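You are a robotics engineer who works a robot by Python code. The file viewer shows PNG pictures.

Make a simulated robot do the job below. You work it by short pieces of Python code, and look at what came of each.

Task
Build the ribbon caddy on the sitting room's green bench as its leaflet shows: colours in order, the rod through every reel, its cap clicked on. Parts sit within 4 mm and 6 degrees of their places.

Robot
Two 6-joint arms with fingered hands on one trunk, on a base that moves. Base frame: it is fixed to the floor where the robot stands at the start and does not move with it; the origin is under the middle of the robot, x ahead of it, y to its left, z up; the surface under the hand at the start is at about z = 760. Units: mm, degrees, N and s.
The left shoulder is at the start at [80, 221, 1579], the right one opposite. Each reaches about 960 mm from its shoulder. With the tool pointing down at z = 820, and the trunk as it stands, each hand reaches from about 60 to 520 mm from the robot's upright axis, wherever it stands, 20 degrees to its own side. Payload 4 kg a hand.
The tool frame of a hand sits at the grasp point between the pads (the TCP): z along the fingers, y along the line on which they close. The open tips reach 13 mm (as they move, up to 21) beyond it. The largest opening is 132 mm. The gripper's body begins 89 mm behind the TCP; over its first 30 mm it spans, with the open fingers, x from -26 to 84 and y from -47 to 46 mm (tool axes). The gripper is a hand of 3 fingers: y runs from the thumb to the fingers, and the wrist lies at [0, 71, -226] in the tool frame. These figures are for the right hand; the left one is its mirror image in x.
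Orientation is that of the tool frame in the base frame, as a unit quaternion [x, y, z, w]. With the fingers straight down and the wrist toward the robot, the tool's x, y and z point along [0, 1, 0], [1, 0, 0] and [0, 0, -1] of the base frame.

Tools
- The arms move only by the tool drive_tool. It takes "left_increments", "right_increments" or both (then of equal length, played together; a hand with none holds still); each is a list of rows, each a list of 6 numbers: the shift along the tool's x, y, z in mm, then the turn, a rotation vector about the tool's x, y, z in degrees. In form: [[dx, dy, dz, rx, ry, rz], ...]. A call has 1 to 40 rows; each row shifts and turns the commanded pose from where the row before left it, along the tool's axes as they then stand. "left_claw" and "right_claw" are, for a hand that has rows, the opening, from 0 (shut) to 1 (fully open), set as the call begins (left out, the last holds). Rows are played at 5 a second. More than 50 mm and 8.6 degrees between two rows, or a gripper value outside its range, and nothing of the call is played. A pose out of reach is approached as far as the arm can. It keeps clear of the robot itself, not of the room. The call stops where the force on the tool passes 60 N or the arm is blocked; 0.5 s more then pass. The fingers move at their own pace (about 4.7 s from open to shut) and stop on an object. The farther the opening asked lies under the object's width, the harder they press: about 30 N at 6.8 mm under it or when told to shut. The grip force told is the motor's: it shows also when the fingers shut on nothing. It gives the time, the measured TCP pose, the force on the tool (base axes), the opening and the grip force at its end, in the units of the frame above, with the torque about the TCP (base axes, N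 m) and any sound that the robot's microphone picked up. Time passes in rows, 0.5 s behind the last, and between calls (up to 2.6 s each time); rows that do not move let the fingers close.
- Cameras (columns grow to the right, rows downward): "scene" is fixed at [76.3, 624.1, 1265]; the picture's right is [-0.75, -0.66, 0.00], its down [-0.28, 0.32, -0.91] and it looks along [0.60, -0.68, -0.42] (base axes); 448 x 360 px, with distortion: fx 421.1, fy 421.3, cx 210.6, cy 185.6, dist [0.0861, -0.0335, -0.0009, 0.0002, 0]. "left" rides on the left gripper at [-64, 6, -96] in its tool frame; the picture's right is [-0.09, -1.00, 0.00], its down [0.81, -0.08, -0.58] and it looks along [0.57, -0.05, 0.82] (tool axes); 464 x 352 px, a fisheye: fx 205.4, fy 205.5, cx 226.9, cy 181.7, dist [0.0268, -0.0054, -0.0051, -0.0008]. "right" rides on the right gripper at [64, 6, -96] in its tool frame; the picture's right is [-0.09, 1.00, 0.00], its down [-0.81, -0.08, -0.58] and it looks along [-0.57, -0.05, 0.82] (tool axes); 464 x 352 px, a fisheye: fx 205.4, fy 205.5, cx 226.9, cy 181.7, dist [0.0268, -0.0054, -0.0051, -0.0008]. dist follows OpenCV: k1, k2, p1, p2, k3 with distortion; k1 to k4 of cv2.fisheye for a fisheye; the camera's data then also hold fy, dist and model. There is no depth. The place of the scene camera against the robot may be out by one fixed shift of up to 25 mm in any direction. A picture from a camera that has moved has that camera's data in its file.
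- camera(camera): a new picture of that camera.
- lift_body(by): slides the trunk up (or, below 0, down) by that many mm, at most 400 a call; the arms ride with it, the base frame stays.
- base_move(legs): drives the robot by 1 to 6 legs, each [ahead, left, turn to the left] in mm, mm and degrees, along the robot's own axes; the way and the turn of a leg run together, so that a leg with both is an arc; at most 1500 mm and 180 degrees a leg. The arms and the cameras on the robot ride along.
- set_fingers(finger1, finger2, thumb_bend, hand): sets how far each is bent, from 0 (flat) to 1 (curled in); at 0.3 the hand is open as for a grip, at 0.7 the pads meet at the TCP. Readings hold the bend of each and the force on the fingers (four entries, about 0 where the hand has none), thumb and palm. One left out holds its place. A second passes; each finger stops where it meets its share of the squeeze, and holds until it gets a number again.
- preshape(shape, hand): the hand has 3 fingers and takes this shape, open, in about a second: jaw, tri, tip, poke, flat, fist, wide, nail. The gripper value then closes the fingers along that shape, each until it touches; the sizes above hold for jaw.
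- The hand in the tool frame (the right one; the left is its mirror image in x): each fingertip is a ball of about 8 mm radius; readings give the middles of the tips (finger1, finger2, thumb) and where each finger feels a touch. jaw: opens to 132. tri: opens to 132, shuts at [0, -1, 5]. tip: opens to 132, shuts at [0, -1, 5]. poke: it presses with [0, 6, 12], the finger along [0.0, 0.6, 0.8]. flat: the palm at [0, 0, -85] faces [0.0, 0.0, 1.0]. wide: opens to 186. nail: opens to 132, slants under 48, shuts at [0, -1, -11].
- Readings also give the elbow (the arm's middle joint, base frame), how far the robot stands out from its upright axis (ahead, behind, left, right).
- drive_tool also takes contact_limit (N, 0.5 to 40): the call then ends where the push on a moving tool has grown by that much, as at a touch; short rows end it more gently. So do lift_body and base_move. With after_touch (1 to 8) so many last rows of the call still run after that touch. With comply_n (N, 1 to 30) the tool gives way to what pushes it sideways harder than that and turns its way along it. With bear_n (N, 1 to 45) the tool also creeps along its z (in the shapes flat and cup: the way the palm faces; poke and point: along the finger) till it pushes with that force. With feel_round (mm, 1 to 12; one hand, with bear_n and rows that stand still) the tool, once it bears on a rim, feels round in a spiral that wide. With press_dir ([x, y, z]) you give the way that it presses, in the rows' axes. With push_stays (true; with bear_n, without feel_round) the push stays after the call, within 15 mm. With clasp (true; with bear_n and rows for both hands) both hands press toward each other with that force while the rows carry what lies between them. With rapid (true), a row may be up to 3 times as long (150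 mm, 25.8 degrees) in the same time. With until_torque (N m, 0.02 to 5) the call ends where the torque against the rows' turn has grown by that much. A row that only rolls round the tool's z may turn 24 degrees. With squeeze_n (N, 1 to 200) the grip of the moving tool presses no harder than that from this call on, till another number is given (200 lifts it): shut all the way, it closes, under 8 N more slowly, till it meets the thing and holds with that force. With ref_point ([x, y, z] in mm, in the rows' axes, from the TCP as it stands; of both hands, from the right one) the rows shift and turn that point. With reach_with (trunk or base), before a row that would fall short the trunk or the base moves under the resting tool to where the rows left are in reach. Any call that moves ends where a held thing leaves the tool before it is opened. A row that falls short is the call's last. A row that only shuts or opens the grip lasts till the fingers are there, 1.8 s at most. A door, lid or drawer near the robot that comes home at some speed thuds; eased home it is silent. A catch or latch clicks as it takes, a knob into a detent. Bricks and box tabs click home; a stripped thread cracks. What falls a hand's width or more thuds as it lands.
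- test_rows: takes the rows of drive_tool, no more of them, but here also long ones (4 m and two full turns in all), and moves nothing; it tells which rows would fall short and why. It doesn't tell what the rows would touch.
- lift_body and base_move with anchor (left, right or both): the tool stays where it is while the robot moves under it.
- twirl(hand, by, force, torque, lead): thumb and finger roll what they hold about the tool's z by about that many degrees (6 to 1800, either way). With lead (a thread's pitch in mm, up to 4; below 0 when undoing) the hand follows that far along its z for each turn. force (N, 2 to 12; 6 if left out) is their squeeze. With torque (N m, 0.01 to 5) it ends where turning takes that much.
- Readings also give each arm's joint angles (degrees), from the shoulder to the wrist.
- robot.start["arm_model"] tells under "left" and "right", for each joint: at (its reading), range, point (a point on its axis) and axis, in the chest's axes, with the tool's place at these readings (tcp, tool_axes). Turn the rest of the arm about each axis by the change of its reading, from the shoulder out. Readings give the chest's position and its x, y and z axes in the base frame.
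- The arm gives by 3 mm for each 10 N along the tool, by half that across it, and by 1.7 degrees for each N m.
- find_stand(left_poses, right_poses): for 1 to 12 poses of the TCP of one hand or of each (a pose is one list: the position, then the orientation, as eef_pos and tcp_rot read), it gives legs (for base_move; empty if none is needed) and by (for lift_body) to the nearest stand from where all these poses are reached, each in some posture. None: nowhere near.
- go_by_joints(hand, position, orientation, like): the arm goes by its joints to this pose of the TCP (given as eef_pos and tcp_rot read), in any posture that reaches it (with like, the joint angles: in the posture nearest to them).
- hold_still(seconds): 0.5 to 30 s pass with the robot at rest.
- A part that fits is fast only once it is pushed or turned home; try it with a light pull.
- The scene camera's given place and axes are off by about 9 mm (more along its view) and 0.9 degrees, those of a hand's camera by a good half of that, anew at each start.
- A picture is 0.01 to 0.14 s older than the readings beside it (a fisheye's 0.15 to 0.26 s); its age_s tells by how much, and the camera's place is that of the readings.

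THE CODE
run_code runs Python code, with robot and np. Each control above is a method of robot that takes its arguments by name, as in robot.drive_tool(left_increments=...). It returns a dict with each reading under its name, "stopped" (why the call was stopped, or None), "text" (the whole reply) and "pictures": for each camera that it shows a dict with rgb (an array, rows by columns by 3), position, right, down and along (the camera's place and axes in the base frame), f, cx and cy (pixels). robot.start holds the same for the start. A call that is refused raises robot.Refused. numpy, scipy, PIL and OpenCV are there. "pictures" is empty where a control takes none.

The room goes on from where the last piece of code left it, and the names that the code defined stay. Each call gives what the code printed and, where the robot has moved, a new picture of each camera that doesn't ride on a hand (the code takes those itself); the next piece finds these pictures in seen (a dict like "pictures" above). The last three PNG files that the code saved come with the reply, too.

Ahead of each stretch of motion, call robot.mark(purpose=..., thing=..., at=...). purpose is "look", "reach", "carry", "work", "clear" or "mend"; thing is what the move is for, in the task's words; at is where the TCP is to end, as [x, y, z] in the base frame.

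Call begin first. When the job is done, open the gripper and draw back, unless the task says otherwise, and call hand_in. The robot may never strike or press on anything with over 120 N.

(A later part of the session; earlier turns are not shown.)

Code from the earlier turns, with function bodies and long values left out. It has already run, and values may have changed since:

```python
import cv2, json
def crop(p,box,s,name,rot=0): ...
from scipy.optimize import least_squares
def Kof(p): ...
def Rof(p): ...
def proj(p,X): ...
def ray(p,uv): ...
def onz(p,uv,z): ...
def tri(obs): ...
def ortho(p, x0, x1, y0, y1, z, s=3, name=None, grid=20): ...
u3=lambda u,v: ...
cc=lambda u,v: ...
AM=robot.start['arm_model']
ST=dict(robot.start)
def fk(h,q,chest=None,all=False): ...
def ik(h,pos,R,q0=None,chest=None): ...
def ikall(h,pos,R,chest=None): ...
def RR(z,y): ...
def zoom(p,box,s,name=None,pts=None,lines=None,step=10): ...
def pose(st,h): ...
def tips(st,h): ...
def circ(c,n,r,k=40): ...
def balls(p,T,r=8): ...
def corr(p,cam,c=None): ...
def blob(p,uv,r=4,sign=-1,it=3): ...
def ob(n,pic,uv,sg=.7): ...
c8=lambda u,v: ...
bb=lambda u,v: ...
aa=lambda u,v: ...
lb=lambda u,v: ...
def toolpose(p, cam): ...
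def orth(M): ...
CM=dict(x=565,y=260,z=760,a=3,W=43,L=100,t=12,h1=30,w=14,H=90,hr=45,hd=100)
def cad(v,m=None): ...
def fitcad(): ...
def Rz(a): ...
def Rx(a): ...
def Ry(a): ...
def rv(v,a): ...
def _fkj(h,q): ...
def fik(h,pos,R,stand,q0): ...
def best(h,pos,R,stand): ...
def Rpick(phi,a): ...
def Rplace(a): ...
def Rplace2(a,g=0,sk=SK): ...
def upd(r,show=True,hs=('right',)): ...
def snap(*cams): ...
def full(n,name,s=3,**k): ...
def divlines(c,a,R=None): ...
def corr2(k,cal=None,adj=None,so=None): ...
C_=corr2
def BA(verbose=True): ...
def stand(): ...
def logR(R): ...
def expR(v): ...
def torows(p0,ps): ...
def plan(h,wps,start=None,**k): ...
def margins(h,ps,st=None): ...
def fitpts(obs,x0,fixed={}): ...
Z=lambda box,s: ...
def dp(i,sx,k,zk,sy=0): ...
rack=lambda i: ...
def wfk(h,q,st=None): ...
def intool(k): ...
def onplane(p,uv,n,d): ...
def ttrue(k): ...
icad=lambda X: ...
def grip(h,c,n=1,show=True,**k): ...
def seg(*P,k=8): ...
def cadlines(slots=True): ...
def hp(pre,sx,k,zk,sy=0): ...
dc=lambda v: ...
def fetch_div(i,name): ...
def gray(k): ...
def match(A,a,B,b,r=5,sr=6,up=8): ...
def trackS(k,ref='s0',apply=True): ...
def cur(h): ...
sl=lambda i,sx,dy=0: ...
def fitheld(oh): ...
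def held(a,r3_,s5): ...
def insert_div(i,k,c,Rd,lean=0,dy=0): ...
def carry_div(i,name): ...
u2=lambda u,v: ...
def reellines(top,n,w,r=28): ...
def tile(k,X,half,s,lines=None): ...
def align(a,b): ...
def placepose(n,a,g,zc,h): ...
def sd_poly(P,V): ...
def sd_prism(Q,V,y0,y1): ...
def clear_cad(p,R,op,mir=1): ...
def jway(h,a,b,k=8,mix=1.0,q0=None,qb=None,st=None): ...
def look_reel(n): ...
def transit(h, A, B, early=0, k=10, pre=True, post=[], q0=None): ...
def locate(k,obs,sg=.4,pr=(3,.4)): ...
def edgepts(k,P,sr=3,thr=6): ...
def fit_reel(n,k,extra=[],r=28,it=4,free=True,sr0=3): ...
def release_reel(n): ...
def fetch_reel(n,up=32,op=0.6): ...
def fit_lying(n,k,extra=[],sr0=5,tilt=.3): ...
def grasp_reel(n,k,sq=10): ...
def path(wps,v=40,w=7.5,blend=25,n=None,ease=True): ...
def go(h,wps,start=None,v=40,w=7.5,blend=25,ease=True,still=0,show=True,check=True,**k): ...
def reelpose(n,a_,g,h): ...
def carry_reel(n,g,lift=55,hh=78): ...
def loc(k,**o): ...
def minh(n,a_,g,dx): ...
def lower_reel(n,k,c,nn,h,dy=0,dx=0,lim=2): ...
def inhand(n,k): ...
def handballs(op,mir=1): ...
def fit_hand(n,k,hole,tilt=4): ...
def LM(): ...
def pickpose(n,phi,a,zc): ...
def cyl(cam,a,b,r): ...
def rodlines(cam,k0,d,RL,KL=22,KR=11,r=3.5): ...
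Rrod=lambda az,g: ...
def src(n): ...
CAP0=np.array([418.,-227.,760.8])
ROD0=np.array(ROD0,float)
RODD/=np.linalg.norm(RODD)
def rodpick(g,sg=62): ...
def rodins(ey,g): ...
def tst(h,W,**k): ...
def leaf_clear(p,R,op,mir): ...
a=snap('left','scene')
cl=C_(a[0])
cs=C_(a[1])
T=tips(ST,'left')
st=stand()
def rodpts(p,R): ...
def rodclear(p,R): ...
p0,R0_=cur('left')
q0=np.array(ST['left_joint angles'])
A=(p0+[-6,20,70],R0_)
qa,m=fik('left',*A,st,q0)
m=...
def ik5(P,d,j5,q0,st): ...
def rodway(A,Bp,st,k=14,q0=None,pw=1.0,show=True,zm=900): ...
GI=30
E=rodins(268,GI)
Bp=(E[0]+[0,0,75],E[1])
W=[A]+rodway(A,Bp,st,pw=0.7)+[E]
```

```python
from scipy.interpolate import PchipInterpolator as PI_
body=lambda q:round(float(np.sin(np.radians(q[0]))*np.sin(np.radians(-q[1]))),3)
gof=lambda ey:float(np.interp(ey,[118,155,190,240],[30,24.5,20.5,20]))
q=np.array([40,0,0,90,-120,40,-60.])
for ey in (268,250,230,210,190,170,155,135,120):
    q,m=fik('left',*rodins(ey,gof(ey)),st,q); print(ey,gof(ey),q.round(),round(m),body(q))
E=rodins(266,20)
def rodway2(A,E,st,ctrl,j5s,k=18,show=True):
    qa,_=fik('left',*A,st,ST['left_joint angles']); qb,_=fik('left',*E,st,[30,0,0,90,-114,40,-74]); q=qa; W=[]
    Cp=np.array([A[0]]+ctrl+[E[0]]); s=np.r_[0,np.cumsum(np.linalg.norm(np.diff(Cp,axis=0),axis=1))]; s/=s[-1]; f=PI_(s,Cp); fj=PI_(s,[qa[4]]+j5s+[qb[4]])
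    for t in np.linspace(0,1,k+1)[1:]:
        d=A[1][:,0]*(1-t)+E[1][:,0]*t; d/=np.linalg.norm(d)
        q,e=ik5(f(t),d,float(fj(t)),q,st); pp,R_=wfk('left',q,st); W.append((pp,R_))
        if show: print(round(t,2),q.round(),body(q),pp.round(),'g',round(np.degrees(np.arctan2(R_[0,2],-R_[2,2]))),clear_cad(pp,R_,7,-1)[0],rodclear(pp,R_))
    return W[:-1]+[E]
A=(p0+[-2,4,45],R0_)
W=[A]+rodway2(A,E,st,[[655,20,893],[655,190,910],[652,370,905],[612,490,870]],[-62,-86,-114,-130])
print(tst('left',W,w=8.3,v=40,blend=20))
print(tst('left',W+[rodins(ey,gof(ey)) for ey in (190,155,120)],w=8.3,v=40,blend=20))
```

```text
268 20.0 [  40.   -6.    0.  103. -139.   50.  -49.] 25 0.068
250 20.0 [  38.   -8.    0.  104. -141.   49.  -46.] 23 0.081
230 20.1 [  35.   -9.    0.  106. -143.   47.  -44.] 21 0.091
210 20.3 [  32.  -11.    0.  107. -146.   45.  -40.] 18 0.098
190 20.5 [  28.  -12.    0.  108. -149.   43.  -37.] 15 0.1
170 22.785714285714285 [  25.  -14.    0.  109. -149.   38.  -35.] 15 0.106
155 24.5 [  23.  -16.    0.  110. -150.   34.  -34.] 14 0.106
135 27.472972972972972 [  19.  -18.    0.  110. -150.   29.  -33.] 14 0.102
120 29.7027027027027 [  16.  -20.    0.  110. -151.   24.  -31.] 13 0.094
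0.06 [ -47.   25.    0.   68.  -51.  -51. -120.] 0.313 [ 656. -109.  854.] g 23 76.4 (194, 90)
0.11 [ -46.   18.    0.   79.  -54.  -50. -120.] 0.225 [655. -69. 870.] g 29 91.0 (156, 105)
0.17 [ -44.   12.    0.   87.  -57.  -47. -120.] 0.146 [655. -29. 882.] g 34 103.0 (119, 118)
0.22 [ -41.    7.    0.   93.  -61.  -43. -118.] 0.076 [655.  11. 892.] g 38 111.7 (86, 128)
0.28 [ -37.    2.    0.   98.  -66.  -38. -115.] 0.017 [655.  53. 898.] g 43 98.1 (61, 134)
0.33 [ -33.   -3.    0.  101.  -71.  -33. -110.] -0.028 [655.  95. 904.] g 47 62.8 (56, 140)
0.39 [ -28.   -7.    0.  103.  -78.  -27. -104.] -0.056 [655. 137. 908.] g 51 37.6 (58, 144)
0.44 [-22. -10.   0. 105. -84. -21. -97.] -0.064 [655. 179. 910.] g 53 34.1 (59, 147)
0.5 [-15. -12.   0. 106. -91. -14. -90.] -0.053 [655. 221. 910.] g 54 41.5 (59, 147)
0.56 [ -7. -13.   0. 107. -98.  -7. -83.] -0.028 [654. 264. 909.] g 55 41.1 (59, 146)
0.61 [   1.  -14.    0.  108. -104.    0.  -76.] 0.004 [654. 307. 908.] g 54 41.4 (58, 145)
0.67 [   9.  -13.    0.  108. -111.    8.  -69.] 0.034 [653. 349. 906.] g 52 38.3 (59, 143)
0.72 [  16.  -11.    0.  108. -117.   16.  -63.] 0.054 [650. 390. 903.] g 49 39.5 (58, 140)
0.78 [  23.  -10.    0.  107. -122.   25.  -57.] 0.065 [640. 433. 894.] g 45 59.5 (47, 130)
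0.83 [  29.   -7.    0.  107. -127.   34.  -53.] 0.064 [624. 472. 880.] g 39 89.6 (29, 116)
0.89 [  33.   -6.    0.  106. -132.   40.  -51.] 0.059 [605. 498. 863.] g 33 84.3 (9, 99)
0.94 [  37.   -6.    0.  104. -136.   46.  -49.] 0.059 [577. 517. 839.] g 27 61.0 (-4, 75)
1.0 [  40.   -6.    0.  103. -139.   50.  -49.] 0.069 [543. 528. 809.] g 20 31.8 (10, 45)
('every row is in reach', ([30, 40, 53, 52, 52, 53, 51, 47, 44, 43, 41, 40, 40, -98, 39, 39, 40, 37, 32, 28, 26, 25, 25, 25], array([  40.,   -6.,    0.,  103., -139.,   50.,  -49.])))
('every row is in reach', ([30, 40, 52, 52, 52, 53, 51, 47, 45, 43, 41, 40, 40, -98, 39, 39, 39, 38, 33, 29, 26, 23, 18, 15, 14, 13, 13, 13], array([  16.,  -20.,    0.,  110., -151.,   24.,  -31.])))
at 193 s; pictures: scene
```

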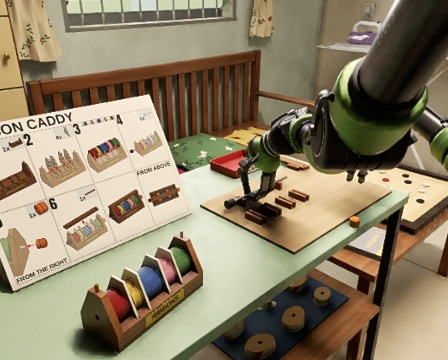

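```python
E=rodins(268,20)
WL=[A]+rodway2(A,E,st,[[655,20,893],[655,190,910],[654,380,905],[618,522,865]],[-62,-86,-115,-132],show=False)
rowsL,psL=plan('left',WL,w=8.3,v=40,blend=20); print(tst('left',WL,w=8.3,v=40,blend=20)); print([(clear_cad(*q,7,-1)[0],rodclear(*q)[0]) for q in psL])
def capl(cam,c,d=np.array([0,0,1.]),r=11,h=16,h2=19,r2=8.5): 
    c=np.array(c,float); return cyl(cam,c,c+h*d,r)+[circ(c+h2*d,d,r2)]
ims=[]
from PIL import Image
for k in ('r49','r51','l50','s49'):
    c=C_(k); u=proj(c,CAP0+[0,0,9]); u=np.ravel(u).round().astype(int); zoom(c,(u[0]-22,u[1]-22,u[0]+22,u[1]+22),11,'t.png',lines=capl(c,CAP0)); ims.append(np.array(Image.open('t.png').convert('RGB')))
Image.fromarray(np.vstack([np.hstack(ims[:2]),np.hstack(ims[2:])])).save('t.png')
```

```text
('every row is in reach', ([30, 40, 52, 52, 52, 53, 51, 47, 45, 43, 41, 40, 40, -98, 39, 40, 40, 40, 36, 31, 28, 26, 25, 25, 25], array([  40.,   -6.,    0.,  103., -139.,   50.,  -49.])))
[(30.0, 236), (56.9, 229), (74.8, 198), (88.4, 162), (100.0, 128), (108.9, 95), (105.4, 68), (77.6, 55), (48.2, 57), (34.4, 58), (34.7, 59), (41.4, 59), (42.3, 59), (42.1, 59), (39.7, 60), (41.5, 60), (60.0, 57), (88.0, 50), (99.5, 38), (79.8, 17), (57.2, 7), (40.2, 10), (34.8, 11), (32.5, 12), (31.8, 12)]
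at 193 s; pictures: scene, t.png
```

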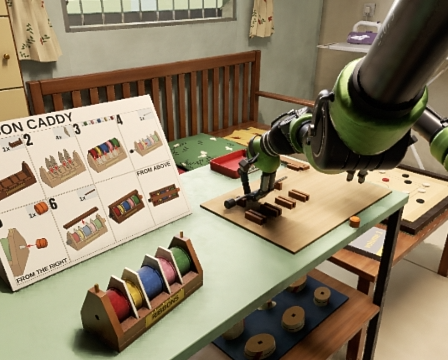

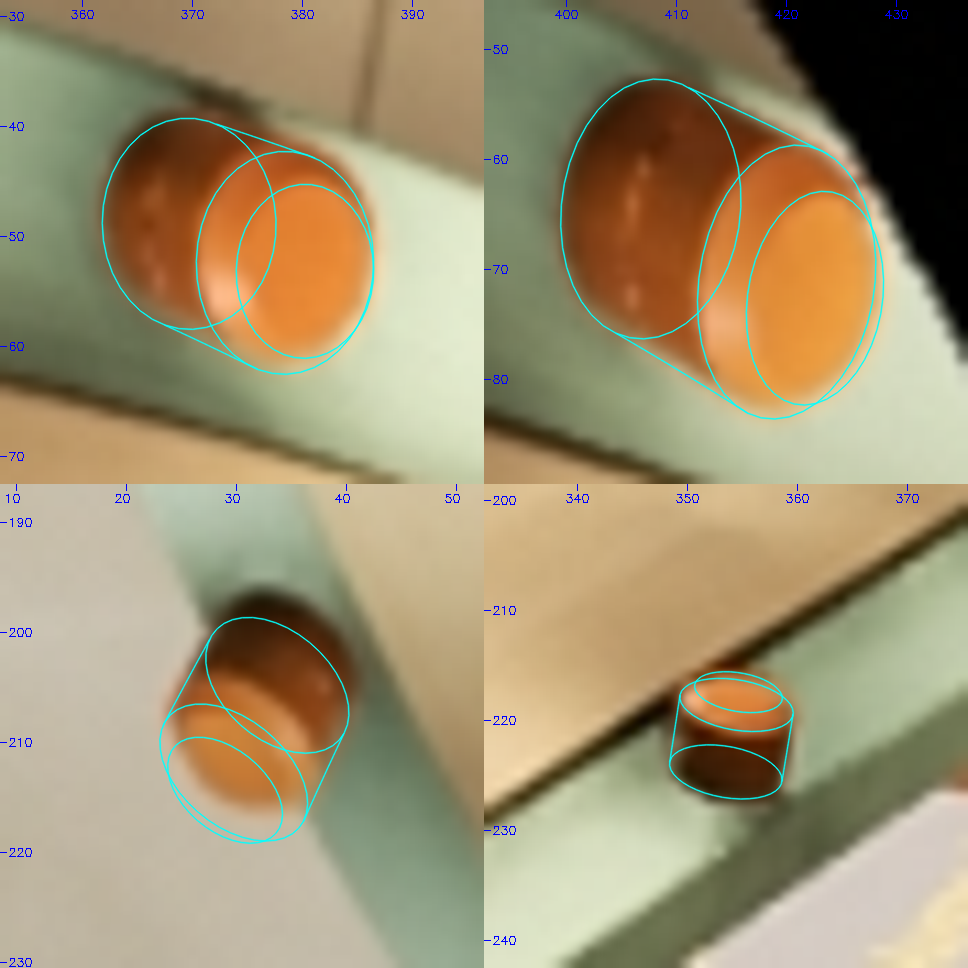

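```python
GPc=np.array([0,2.3,4.4])
def capplace(ey,a,g): 
    R=Rplace2(a,g,0); return cad([0,ey-12,CM['hr']])-R@GPc,R     # ey = place of the cap's mouth
def cappick(phi,a,h=12): 
    R=Rpick(phi,a); return CAP0+[0,0,h]-R@GPc,R
for a_ in (75,80,85,90):
    s=f'a {a_} axis in tool {Rpick(0,a_).T@[0,0,-1]} {Rplace2(a_,30,0).T@dc([0,1,0])}\n'
    for g in (25,35,45,55,70):
        pp,R_=capplace(-100,a_,g); q,m=best('right',pp,R_,st); Bs=np.array(handballs(40,1)); P_=Bs[:,:3]@R_.T+pp
        s+=f'   g{g} {q.round()} m{m:.0f} bench {(P_[:,2]-Bs[:,3]).min()-761:.0f} wrist {(pp+R_@[0,71,-226]).round()} cam {icad(pp+R_@[64,6,-96]).round()}\n'
    print(s)
print(np.array(handballs(40,1))[63:])
```

```text
a 75 axis in tool [0.26 0.   0.97] [0.26 0.   0.97]
   g25 [  -9.   24.    0.   45.   53. -104.  -44.] m11 bench 21 wrist [626. -68. 888.] cam [ -34. -192.  125.]
   g35 [  -9.   20.    0.   52.   52. -100.  -49.] m15 bench 14 wrist [611. -69. 893.] cam [ -47. -192.  118.]
   g45 [ -9.  17.   0.  58.  50. -95. -55.] m20 bench 6 wrist [596. -70. 896.] cam [ -59. -192.  109.]
   g55 [ -9.  14.   0.  62.  49. -89. -62.] m26 bench -1 wrist [580. -71. 895.] cam [ -70. -192.   98.]
   g70 [-10.  10.   0.  66.  49. -79. -72.] m36 bench -10 wrist [557. -73. 890.] cam [ -81. -192.   78.]

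a 80 axis in tool [0.17 0.   0.98] [ 0.17 -0.    0.98]
   g25 [  -8.   30.    0.   32.   54. -104.  -53.] m11 bench 19 wrist [635. -71. 870.] cam [ -31. -200.  119.]
   g35 [  -8.   25.    0.   42.   53. -100.  -57.] m15 bench 11 wrist [623. -72. 877.] cam [ -43. -200.  112.]
   g45 [ -8.  21.   0.  49.  51. -96. -62.] m19 bench 3 wrist [610. -73. 882.] cam [ -54. -200.  104.]
   g55 [ -9.  18.   0.  54.  51. -90. -68.] m25 bench -4 wrist [596. -74. 884.] cam [ -64. -200.   93.]
   g70 [ -9.  14.   0.  60.  50. -81. -78.] m34 bench -12 wrist [576. -76. 883.] cam [ -74. -200.   75.]

a 85 axis in tool [0.09 0.   1.  ] [ 0.09 -0.    1.  ]
   g25 [ -8.  43.   0.  13.  54. -98. -69.] m-99 bench 15 wrist [643. -73. 852.] cam [ -27. -206.  111.]
   g35 [ -8.  32.   0.  25.  53. -98. -67.] m10 bench 7 wrist [634. -74. 861.] cam [ -39. -206.  106.]
   g45 [ -8.  26.   0.  37.  52. -96. -70.] m19 bench 0 wrist [624. -75. 868.] cam [ -49. -206.   98.]
   g55 [ -8.  23.   0.  44.  52. -91. -75.] m24 bench -6 wrist [613. -76. 873.] cam [ -57. -206.   89.]
   g70 [ -8.  18.   0.  52.  51. -84. -84.] m31 bench -13 wrist [594. -77. 876.] cam [ -67. -206.   72.]

a 90 axis in tool [0. 0. 1.] [0. 0. 1.]
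   g25 [ -8.  50.   0.  13.  54. -95. -79.] m-99 bench 3 wrist [652. -73. 834.] cam [ -24. -212.  104.]
   g35 [ -8.  45.   0.  13.  53. -93. -82.] m-99 bench 4 wrist [646. -74. 844.] cam [ -34. -212.   99.]
   g45 [ -8.  40.   0.  13.  52. -90. -85.] m-99 bench -3 wrist [638. -74. 854.] cam [ -43. -212.   92.]
   g55 [ -8.  30.   0.  30.  52. -91. -84.] m15 bench -9 wrist [629. -75. 861.] cam [ -50. -212.   84.]
   g70 [ -8.  23.   0.  43.  51. -85. -91.] m28 bench -15 wrist [613. -76. 870.] cam [ -59. -212.   70.]

[[   0.  -20. -114.   26.]
 [   0.    0. -114.   26.]
 [   0.   20. -114.   26.]
 [   0.    5. -140.   42.]
 [   0.   30. -175.   45.]
 [   0.   71. -226.   50.]
 [  68.    6. -103.   18.]
 [  45.    6. -125.   15.]
 [ -35.   25. -135.   18.]]
at 193 s; pictures: none, as the robot has not moved
```

```python
cp,cR=cappick(-3,80)
HR=(cp+[0,0,28],cR)
rowsR,psR=plan('right',[(cp+[8,-30,38],cR),HR],v=14,w=5,blend=15); print(len(rowsR),len(rowsL))
rowsR=[[0]*6]*(len(rowsL)-len(rowsR))+rowsR
t=robot.test_rows(left_increments=rowsL,right_increments=rowsR)['text']; print(t); assert 'fall short' not in t
robot.mark(purpose='carry',thing='rod',at=E[0].tolist())
r=upd(robot.drive_tool(left_increments=rowsL,right_increments=rowsR,right_claw=0.3),True,hs=('left',))
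print(r['stopped'],cur('left')[0]-E[0],np.degrees(logR(E[1].T@cur('left')[1])) if 0 else logR(E[1].T@cur('left')[1]),cur('right')[0]-HR[0])
a=snap('right','left','scene'); print(a)
cl=C_(a[1]); p,R=cur('left'); full(a[1],'b.png',2,lines=rodlines(cl,p+R@[-62,-.3,4],R[:,0],212,20)+cadlines()); cr=C_(a[0]); full(a[0],'a.png',2,lines=capl(cr,CAP0))
```

```text
14 25
every row is in reach
left fingertips at the last pose, as now bent (base frame): [[538.0, 542.0, 802.0], [540.0, 518.0, 802.0], [556.0, 531.0, 811.0]]
right fingertips at the last pose, as now bent (base frame): [[409.0, -184.0, 797.0], [433.0, -167.0, 802.0], [416.0, -265.0, 801.0]]
clock: 199.4
left_eef_pos: [545.4, 530.8, 808.8]
left_tcp_rot: [0.719, -0.672, 0.121, -0.127]
left_wrist_force: [0.4, 0.0, -1.0]
left_ft_torque: [0.04, 0.0, 0.01]
left_grip_width: 4.3
left_grasp_force: 19.8
left_bend: [0.69, 0.7, 0.69]
left_finger forces: [9.7, 9.8, 0.0, 0.1, 19.2, 0.0]
left_fingertips: [[-12.4, 9.0, 4.9], [12.4, 9.2, 4.3], [-0.1, -10.1, 3.2]]
left_touch: [[-11.6, 3.2, 4.8], [10.4, 4.2, 4.4], [0.3, -3.2, 4.2]]
left_joint angles: [40.1, -6.1, 0.0, 103.0, -138.3, 50.6, -49.5]
left joints allow a turn about the tool's z of: [100.0, -20.0]
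right joints allow a turn about the tool's z of: [40.0, -50.0]
robot x, y, heading: [62.0, 77.3, 0.0]
chest position: [61.2, 79.6, 1371.2]
None [ 3.53  0.44 -0.71] [0.   0.   0.01] [-0.67  1.58 -0.09]
pics ['r54', 'l54', 's54']
['r54', 'l54', 's54']
at 199 s; pictures: scene, b.png, a.png
```

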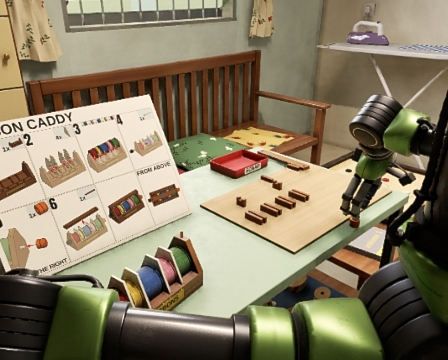

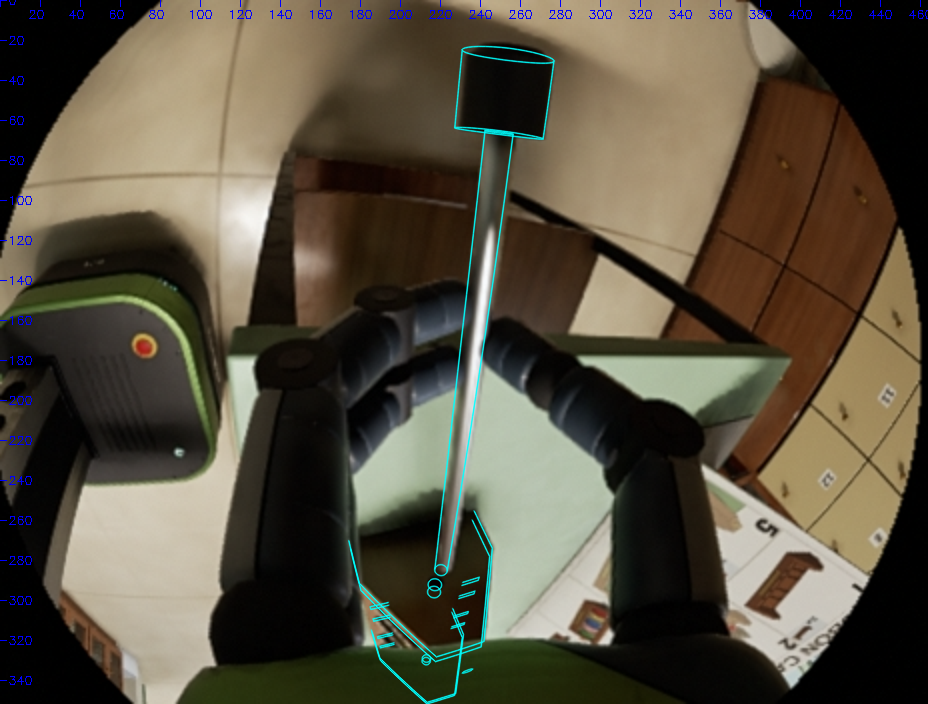

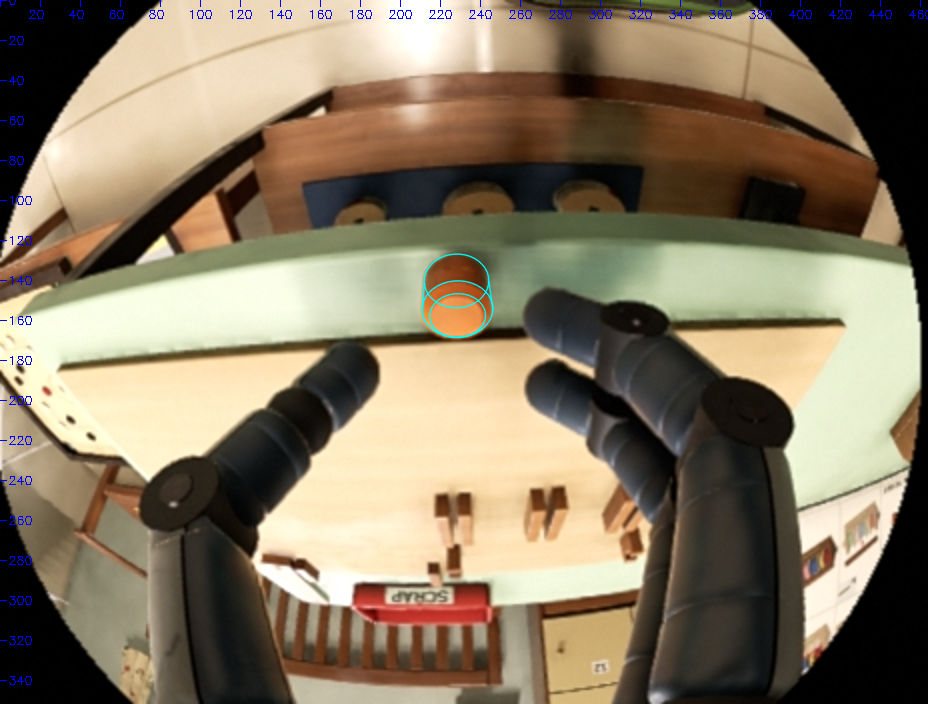

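```python
def bright(c,gain=4,gam=0.7,avg=None):
    q=dict(c); im=c['rgb'].astype(float)
    if avg: im=np.mean([im]+[robot.camera(camera=avg)['pictures'][avg]['rgb'].astype(float) for _ in range(4)],0)
    q['rgb']=(255*np.clip(im*gain/255,0,1)**gam).astype(np.uint8); return q
cb=bright(cl,4,0.9,'left')
zoom(cb,(165,240,265,335),10,'a.png')
zoom(cb,(165,240,265,335),10,'b.png',lines=rodlines(cl,p+R@[-62,-.3,4],R[:,0],212,20)+cadlines())
print(ST['clock'],robot.camera(camera='left').get('clock'))
```

```text
199.4 None
at 199 s; pictures: a.png, b.png
```

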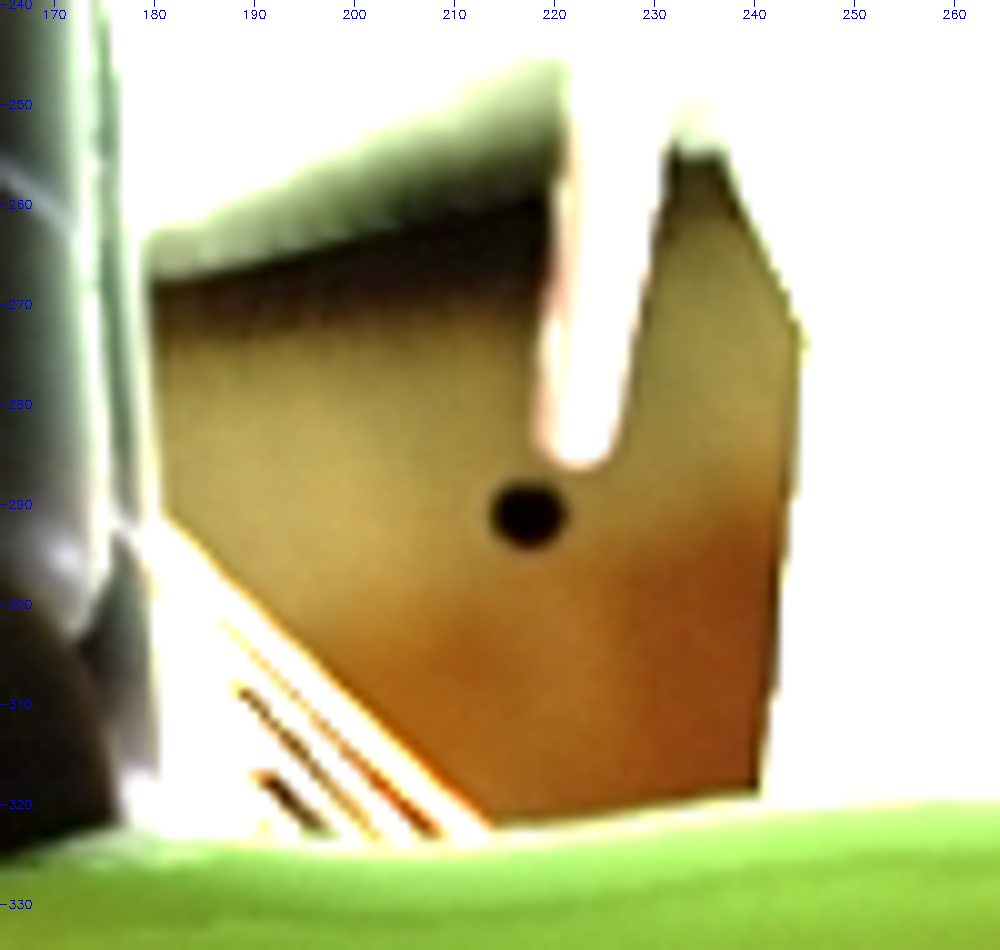

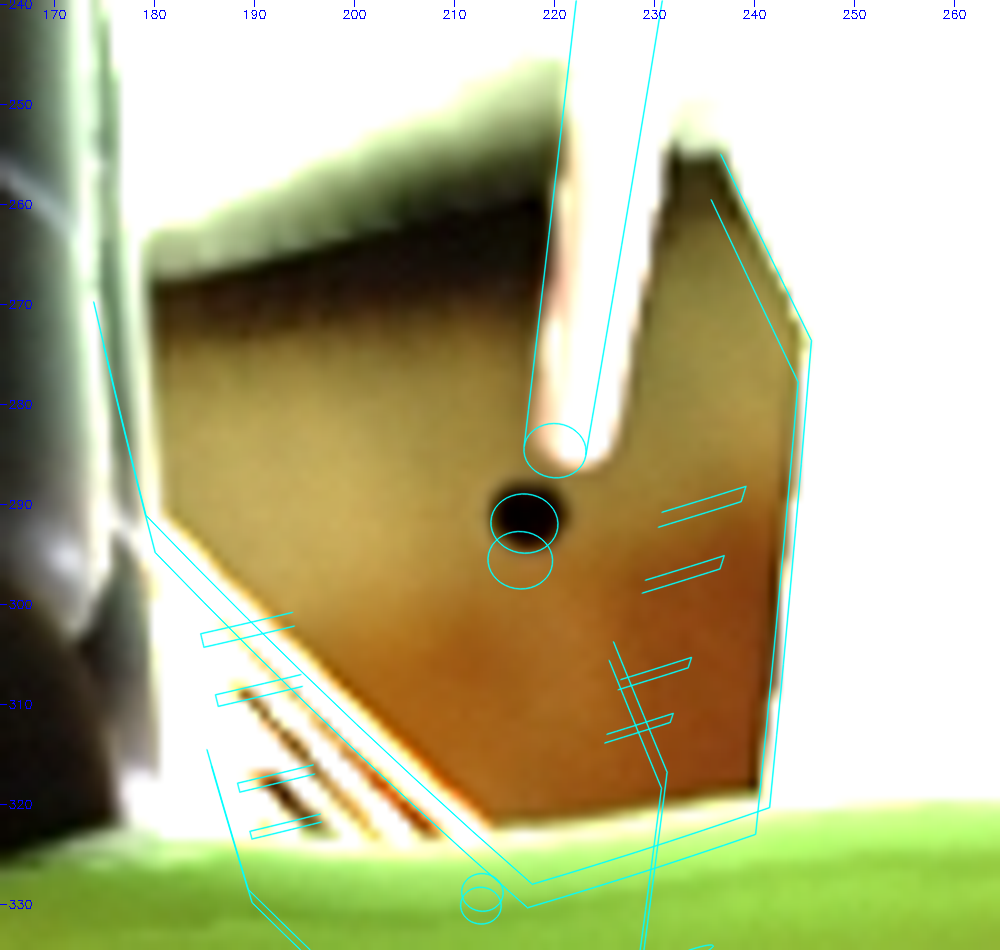

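```python
cb=bright(cl,1.5,0.6,'left')
zoom(cb,(200,235,250,300),15,'a.png')
zoom(bright(C_('l53'),1.2,0.8),(200,235,250,300),15,'b.png')
zoom(bright(cl,2,0.6),(215,10,295,110),10,'c.png',lines=rodlines(cl,p+R@[-62,-.3,4],R[:,0],212,20))
for k in ('l50','l51','l52','l53','l54'): t=intool(k); print(k,t['position'],t['along'],t['right'])
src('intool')
```

```text
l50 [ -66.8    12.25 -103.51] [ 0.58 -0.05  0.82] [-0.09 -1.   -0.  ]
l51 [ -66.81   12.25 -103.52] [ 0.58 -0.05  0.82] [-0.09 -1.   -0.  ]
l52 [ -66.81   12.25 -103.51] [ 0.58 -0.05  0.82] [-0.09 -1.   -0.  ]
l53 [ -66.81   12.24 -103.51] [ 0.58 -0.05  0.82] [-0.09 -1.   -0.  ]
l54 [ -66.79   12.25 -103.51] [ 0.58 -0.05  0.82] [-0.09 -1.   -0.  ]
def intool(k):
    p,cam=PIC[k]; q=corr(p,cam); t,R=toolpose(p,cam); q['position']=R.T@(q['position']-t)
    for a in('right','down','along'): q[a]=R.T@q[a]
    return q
at 199 s; pictures: a.png, b.png, c.png
```

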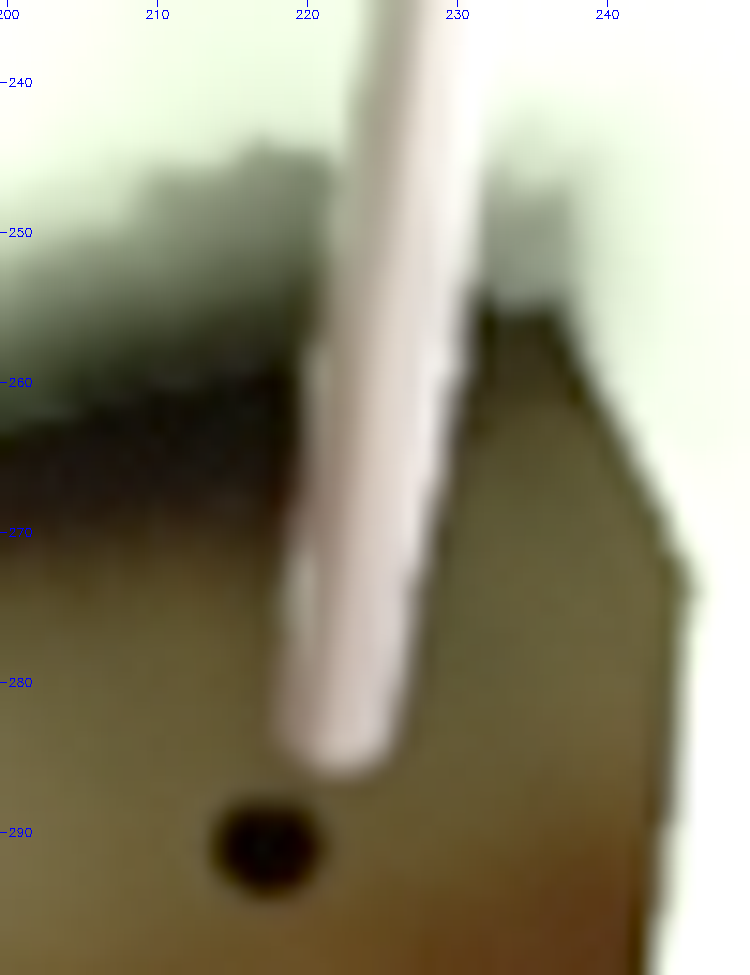

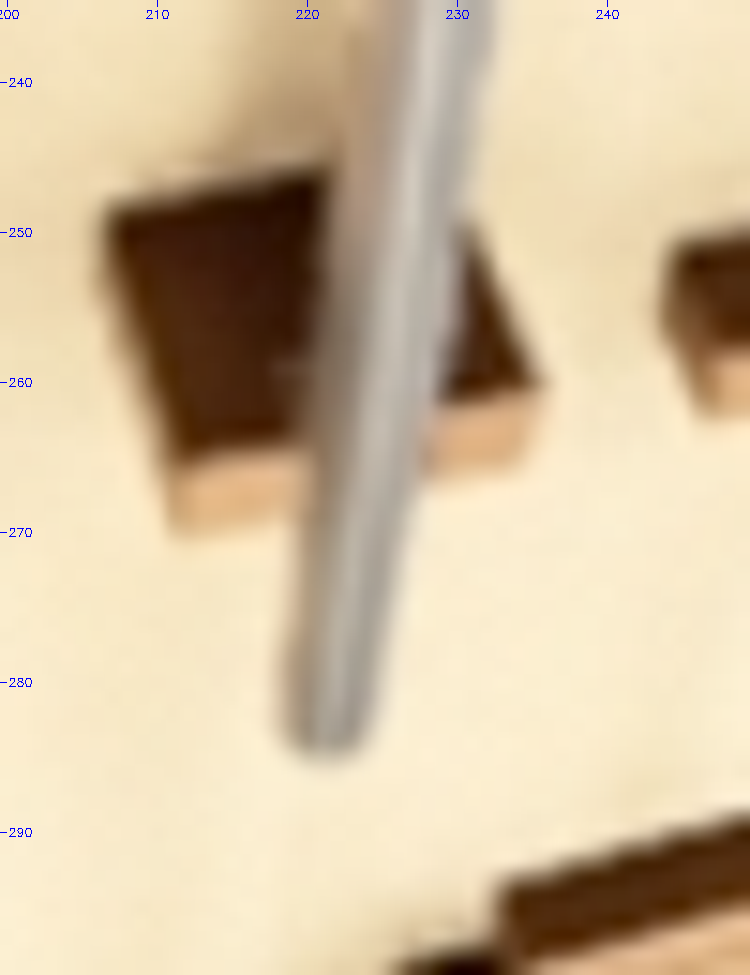

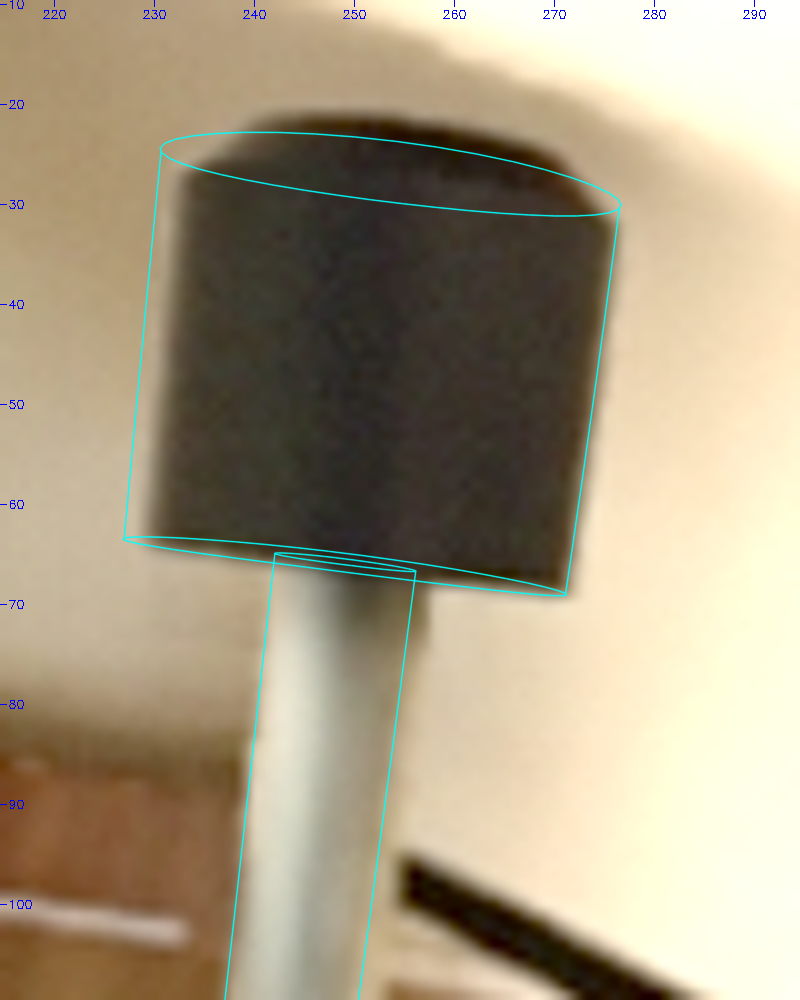

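```python
RK_=np.array([-62,-1.0,4.0]); RT_=np.array([150,-1.75,3.8]); RD_=(RT_-RK_)/np.linalg.norm(RT_-RK_)
Rfix=expR(np.cross(RD_,[1,0,0])) if np.allclose(expR(np.array([0,0,np.pi/2])),Rz(90),atol=1e-6) else cv2.Rodrigues(np.cross(RD_,[1,0,0]))[0]
print(Rfix@RD_)
def rodat(tipey,g=None,off=(0,0)):
    g=gof(tipey+150) if g is None else g
    R=Rrod(CM['a'],g)@Rfix; return cad([off[0],tipey,CM['hr']+off[1]])-R@RT_,R
Wd,Ln,h1=CM['W'],CM['L'],CM['h1']
locate('l54',[((217.3,291.0),cad([0,Ln,CM['hr']]))]*3+[((245.5,273.2),cad([Wd,Ln,h1])),((236.9,255),cad([Wd,Ln,0])),((180.0,291),cad([-Wd,Ln,h1]))])
tt=ttrue('l54'); print('tip',icad(tt[0]+tt[1]@RT_),'knob',icad(tt[0]+tt[1]@RK_),'reading',icad(p+R@RT_),icad(p+R@RK_))
tg=rodat(Ln+2)
robot.mark(purpose='work',thing='rod',at=rodat(-29)[0].tolist())
go('left',[tg],start=tt,v=8,contact_limit=2,show=False); print(ST['stopped'],ST['left_wrist_force'])
a=snap('left'); k=a[0]; cl=C_(k); tt=ttrue(k); print(k,'tip',icad(tt[0]+tt[1]@RT_),'knob',icad(tt[0]+tt[1]@RK_))
cb=bright(cl,1.5,0.6,'left'); zoom(cb,(165,235,265,330),10,'a.png',lines=rodlines(cl,tt[0]+tt[1]@RK_,tt[1]@RD_,207,20)+cadlines()); zoom(cb,(205,260,240,300),24,'b.png')
```

```text
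[ 1. -0. -0.]
adj [-0.12 -0.79 -3.23  0.04 -0.02  0.06] res [ 0.   0.2  0.   0.2  0.   0.2  0.2 -0.  -0.2 -0.2 -0.1 -0.5]
tip [  3.97 120.75  46.09] knob [  4.59 332.76  46.01] reading [  4.03 118.16  44.9 ] [  4.72 330.16  44.27]
move err [-0.2   0.52  0.95] cum [ 2.85  1.53 -2.25] 
None [0.4, -1.2, -1.4]
pics ['l55']
l55 tip [ 0.04 99.47 42.83] knob [  0.57 311.47  42.69]
at 201 s; pictures: scene, a.png, b.png
```

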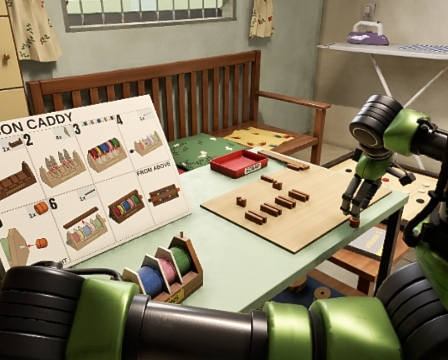

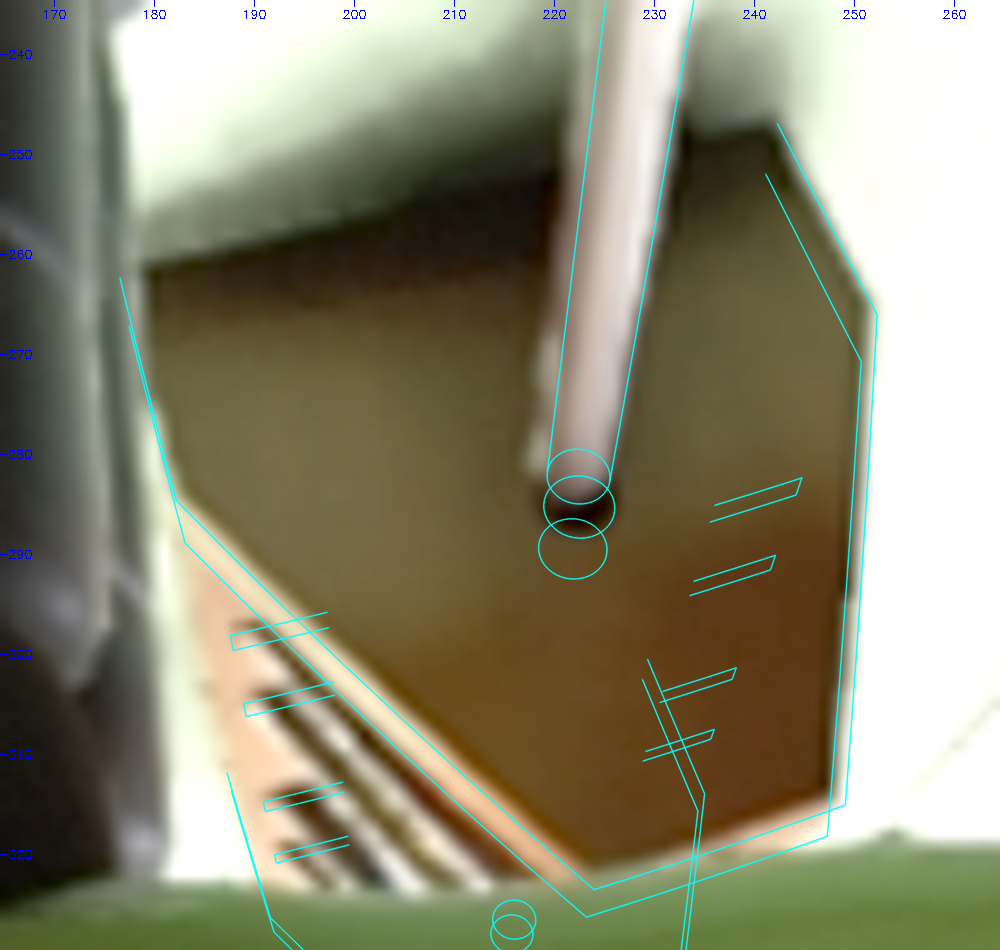

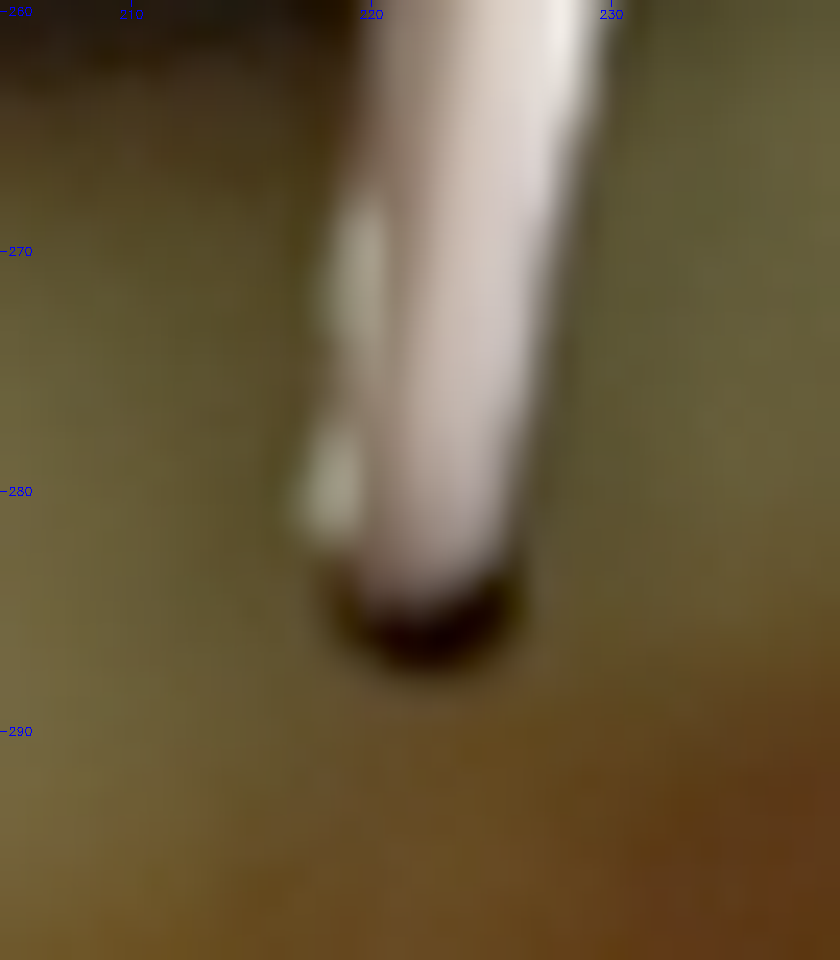

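```python
RT_=np.array([150,-1.05,3.9]); RD_=(RT_-RK_)/np.linalg.norm(RT_-RK_); Rfix=cv2.Rodrigues(np.cross(RD_,[1,0,0]))[0]
wt,Ht=CM['w'],CM['H']
locate(k,[((222.2,284.5),cad([0,Ln,CM['hr']]))]*3+[((251.4,266),cad([Wd,Ln,h1])),((241.5,247.3),cad([Wd,Ln,0])),((182.6,284.7),cad([-Wd,Ln,h1])),((248.0,314.2),cad([wt,Ln,Ht])),((223.6,322.2),cad([-wt,Ln,Ht]))])
tt=ttrue(k); print('tip',icad(tt[0]+tt[1]@RT_),'knob',icad(tt[0]+tt[1]@RK_))
Wi=[rodat(99.5)]+[rodat(e) for e in (90,70,55,40,20,5,-12,-28)]
rows,ps=plan('left',Wi,tt,v=5,w=3,blend=2); print(len(rows)); print([icad(a_+b_@RT_).round(1).tolist() for a_,b_ in ps[:5]], clear_cad(*ps[-1],7,-1))
```

```text
adj [ 0.3  -1.5  -4.25  0.05  0.05  0.01] res [-0.1  0.3 -0.1  0.3 -0.1  0.3  0.  -0.1  0.1 -0.2 -0.  -0.5  0.2 -0.2 -0.   0.1]
tip [ -1.29 103.28  44.79] knob [ -0.27 315.28  45.16]
28
[[-0.7, 101.4, 44.5], [-0.0, 97.7, 44.2], [-0.0, 92.7, 44.2], [0.0, 87.7, 44.2], [0.0, 82.7, 44.2]] (1.5, 'wall1', [12.0, 29.0, -11.0])
at 201 s; pictures: none, as the robot has not moved
```

```python
Wi=[rodat(101)]+[rodat(e) for e in (90,70,55,40,20,5,-10,-22)]
c0=cur('left'); OFFL=(c0[1].T@(tt[0]-c0[0]),c0[1].T@tt[1])
def ltrue():
    p,R=cur('left'); return p+R@OFFL[0],R@OFFL[1]
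go('left',Wi,start=tt,v=5,w=3,blend=2,contact_limit=2.5)
t_=ltrue(); print('tip',icad(t_[0]+t_[1]@RT_),'knob',icad(t_[0]+t_[1]@RK_))
a=snap('left','scene'); k=a[0]; cl=C_(k); print(a)
zoom(bright(cl,1.5,0.7),(100,120,340,340),4,'a.png',lines=cadlines()); zoom(C_(a[1]),(70,220,220,360),7,'c.png',lines=cadlines())
```

```text
clock: 206.6
left_eef_pos: [552.9, 385.7, 807.1]
left_tcp_rot: [0.712, -0.659, 0.166, -0.179]
left_wrist_force: [0.3, -0.3, -1.0]
left_ft_torque: [0.02, -0.01, -0.03]
left_grip_width: 3.2
left_grasp_force: 19.9
left_bend: [0.7, 0.7, 0.69]
left_finger forces: [9.3, 9.6, 0.0, 0.0, 18.4, 0.1]
left_fingertips: [[-12.4, 9.0, 4.9], [12.4, 9.2, 4.3], [-0.7, -10.6, 4.0]]
left_touch: [[-11.8, 2.6, 3.8], [10.8, 2.6, 4.1], [0.4, -4.1, 4.0]]
left_joint angles: [16.4, -19.3, 0.0, 110.5, -153.6, 25.7, -28.6]
left joints allow a turn about the tool's z of: [150.0, 0.0]
robot x, y, heading: [62.0, 77.3, 0.0]
chest position: [60.8, 79.1, 1371.2]
move err [ 0.87 -1.12  0.33] cum [ 3.72  0.41 -1.92] 
tip [  1.33 -23.17  44.11] knob [  0.18 188.83  44.6 ]
pics ['l56', 's56']
['l56', 's56']
at 207 s; pictures: scene, a.png, c.png
```

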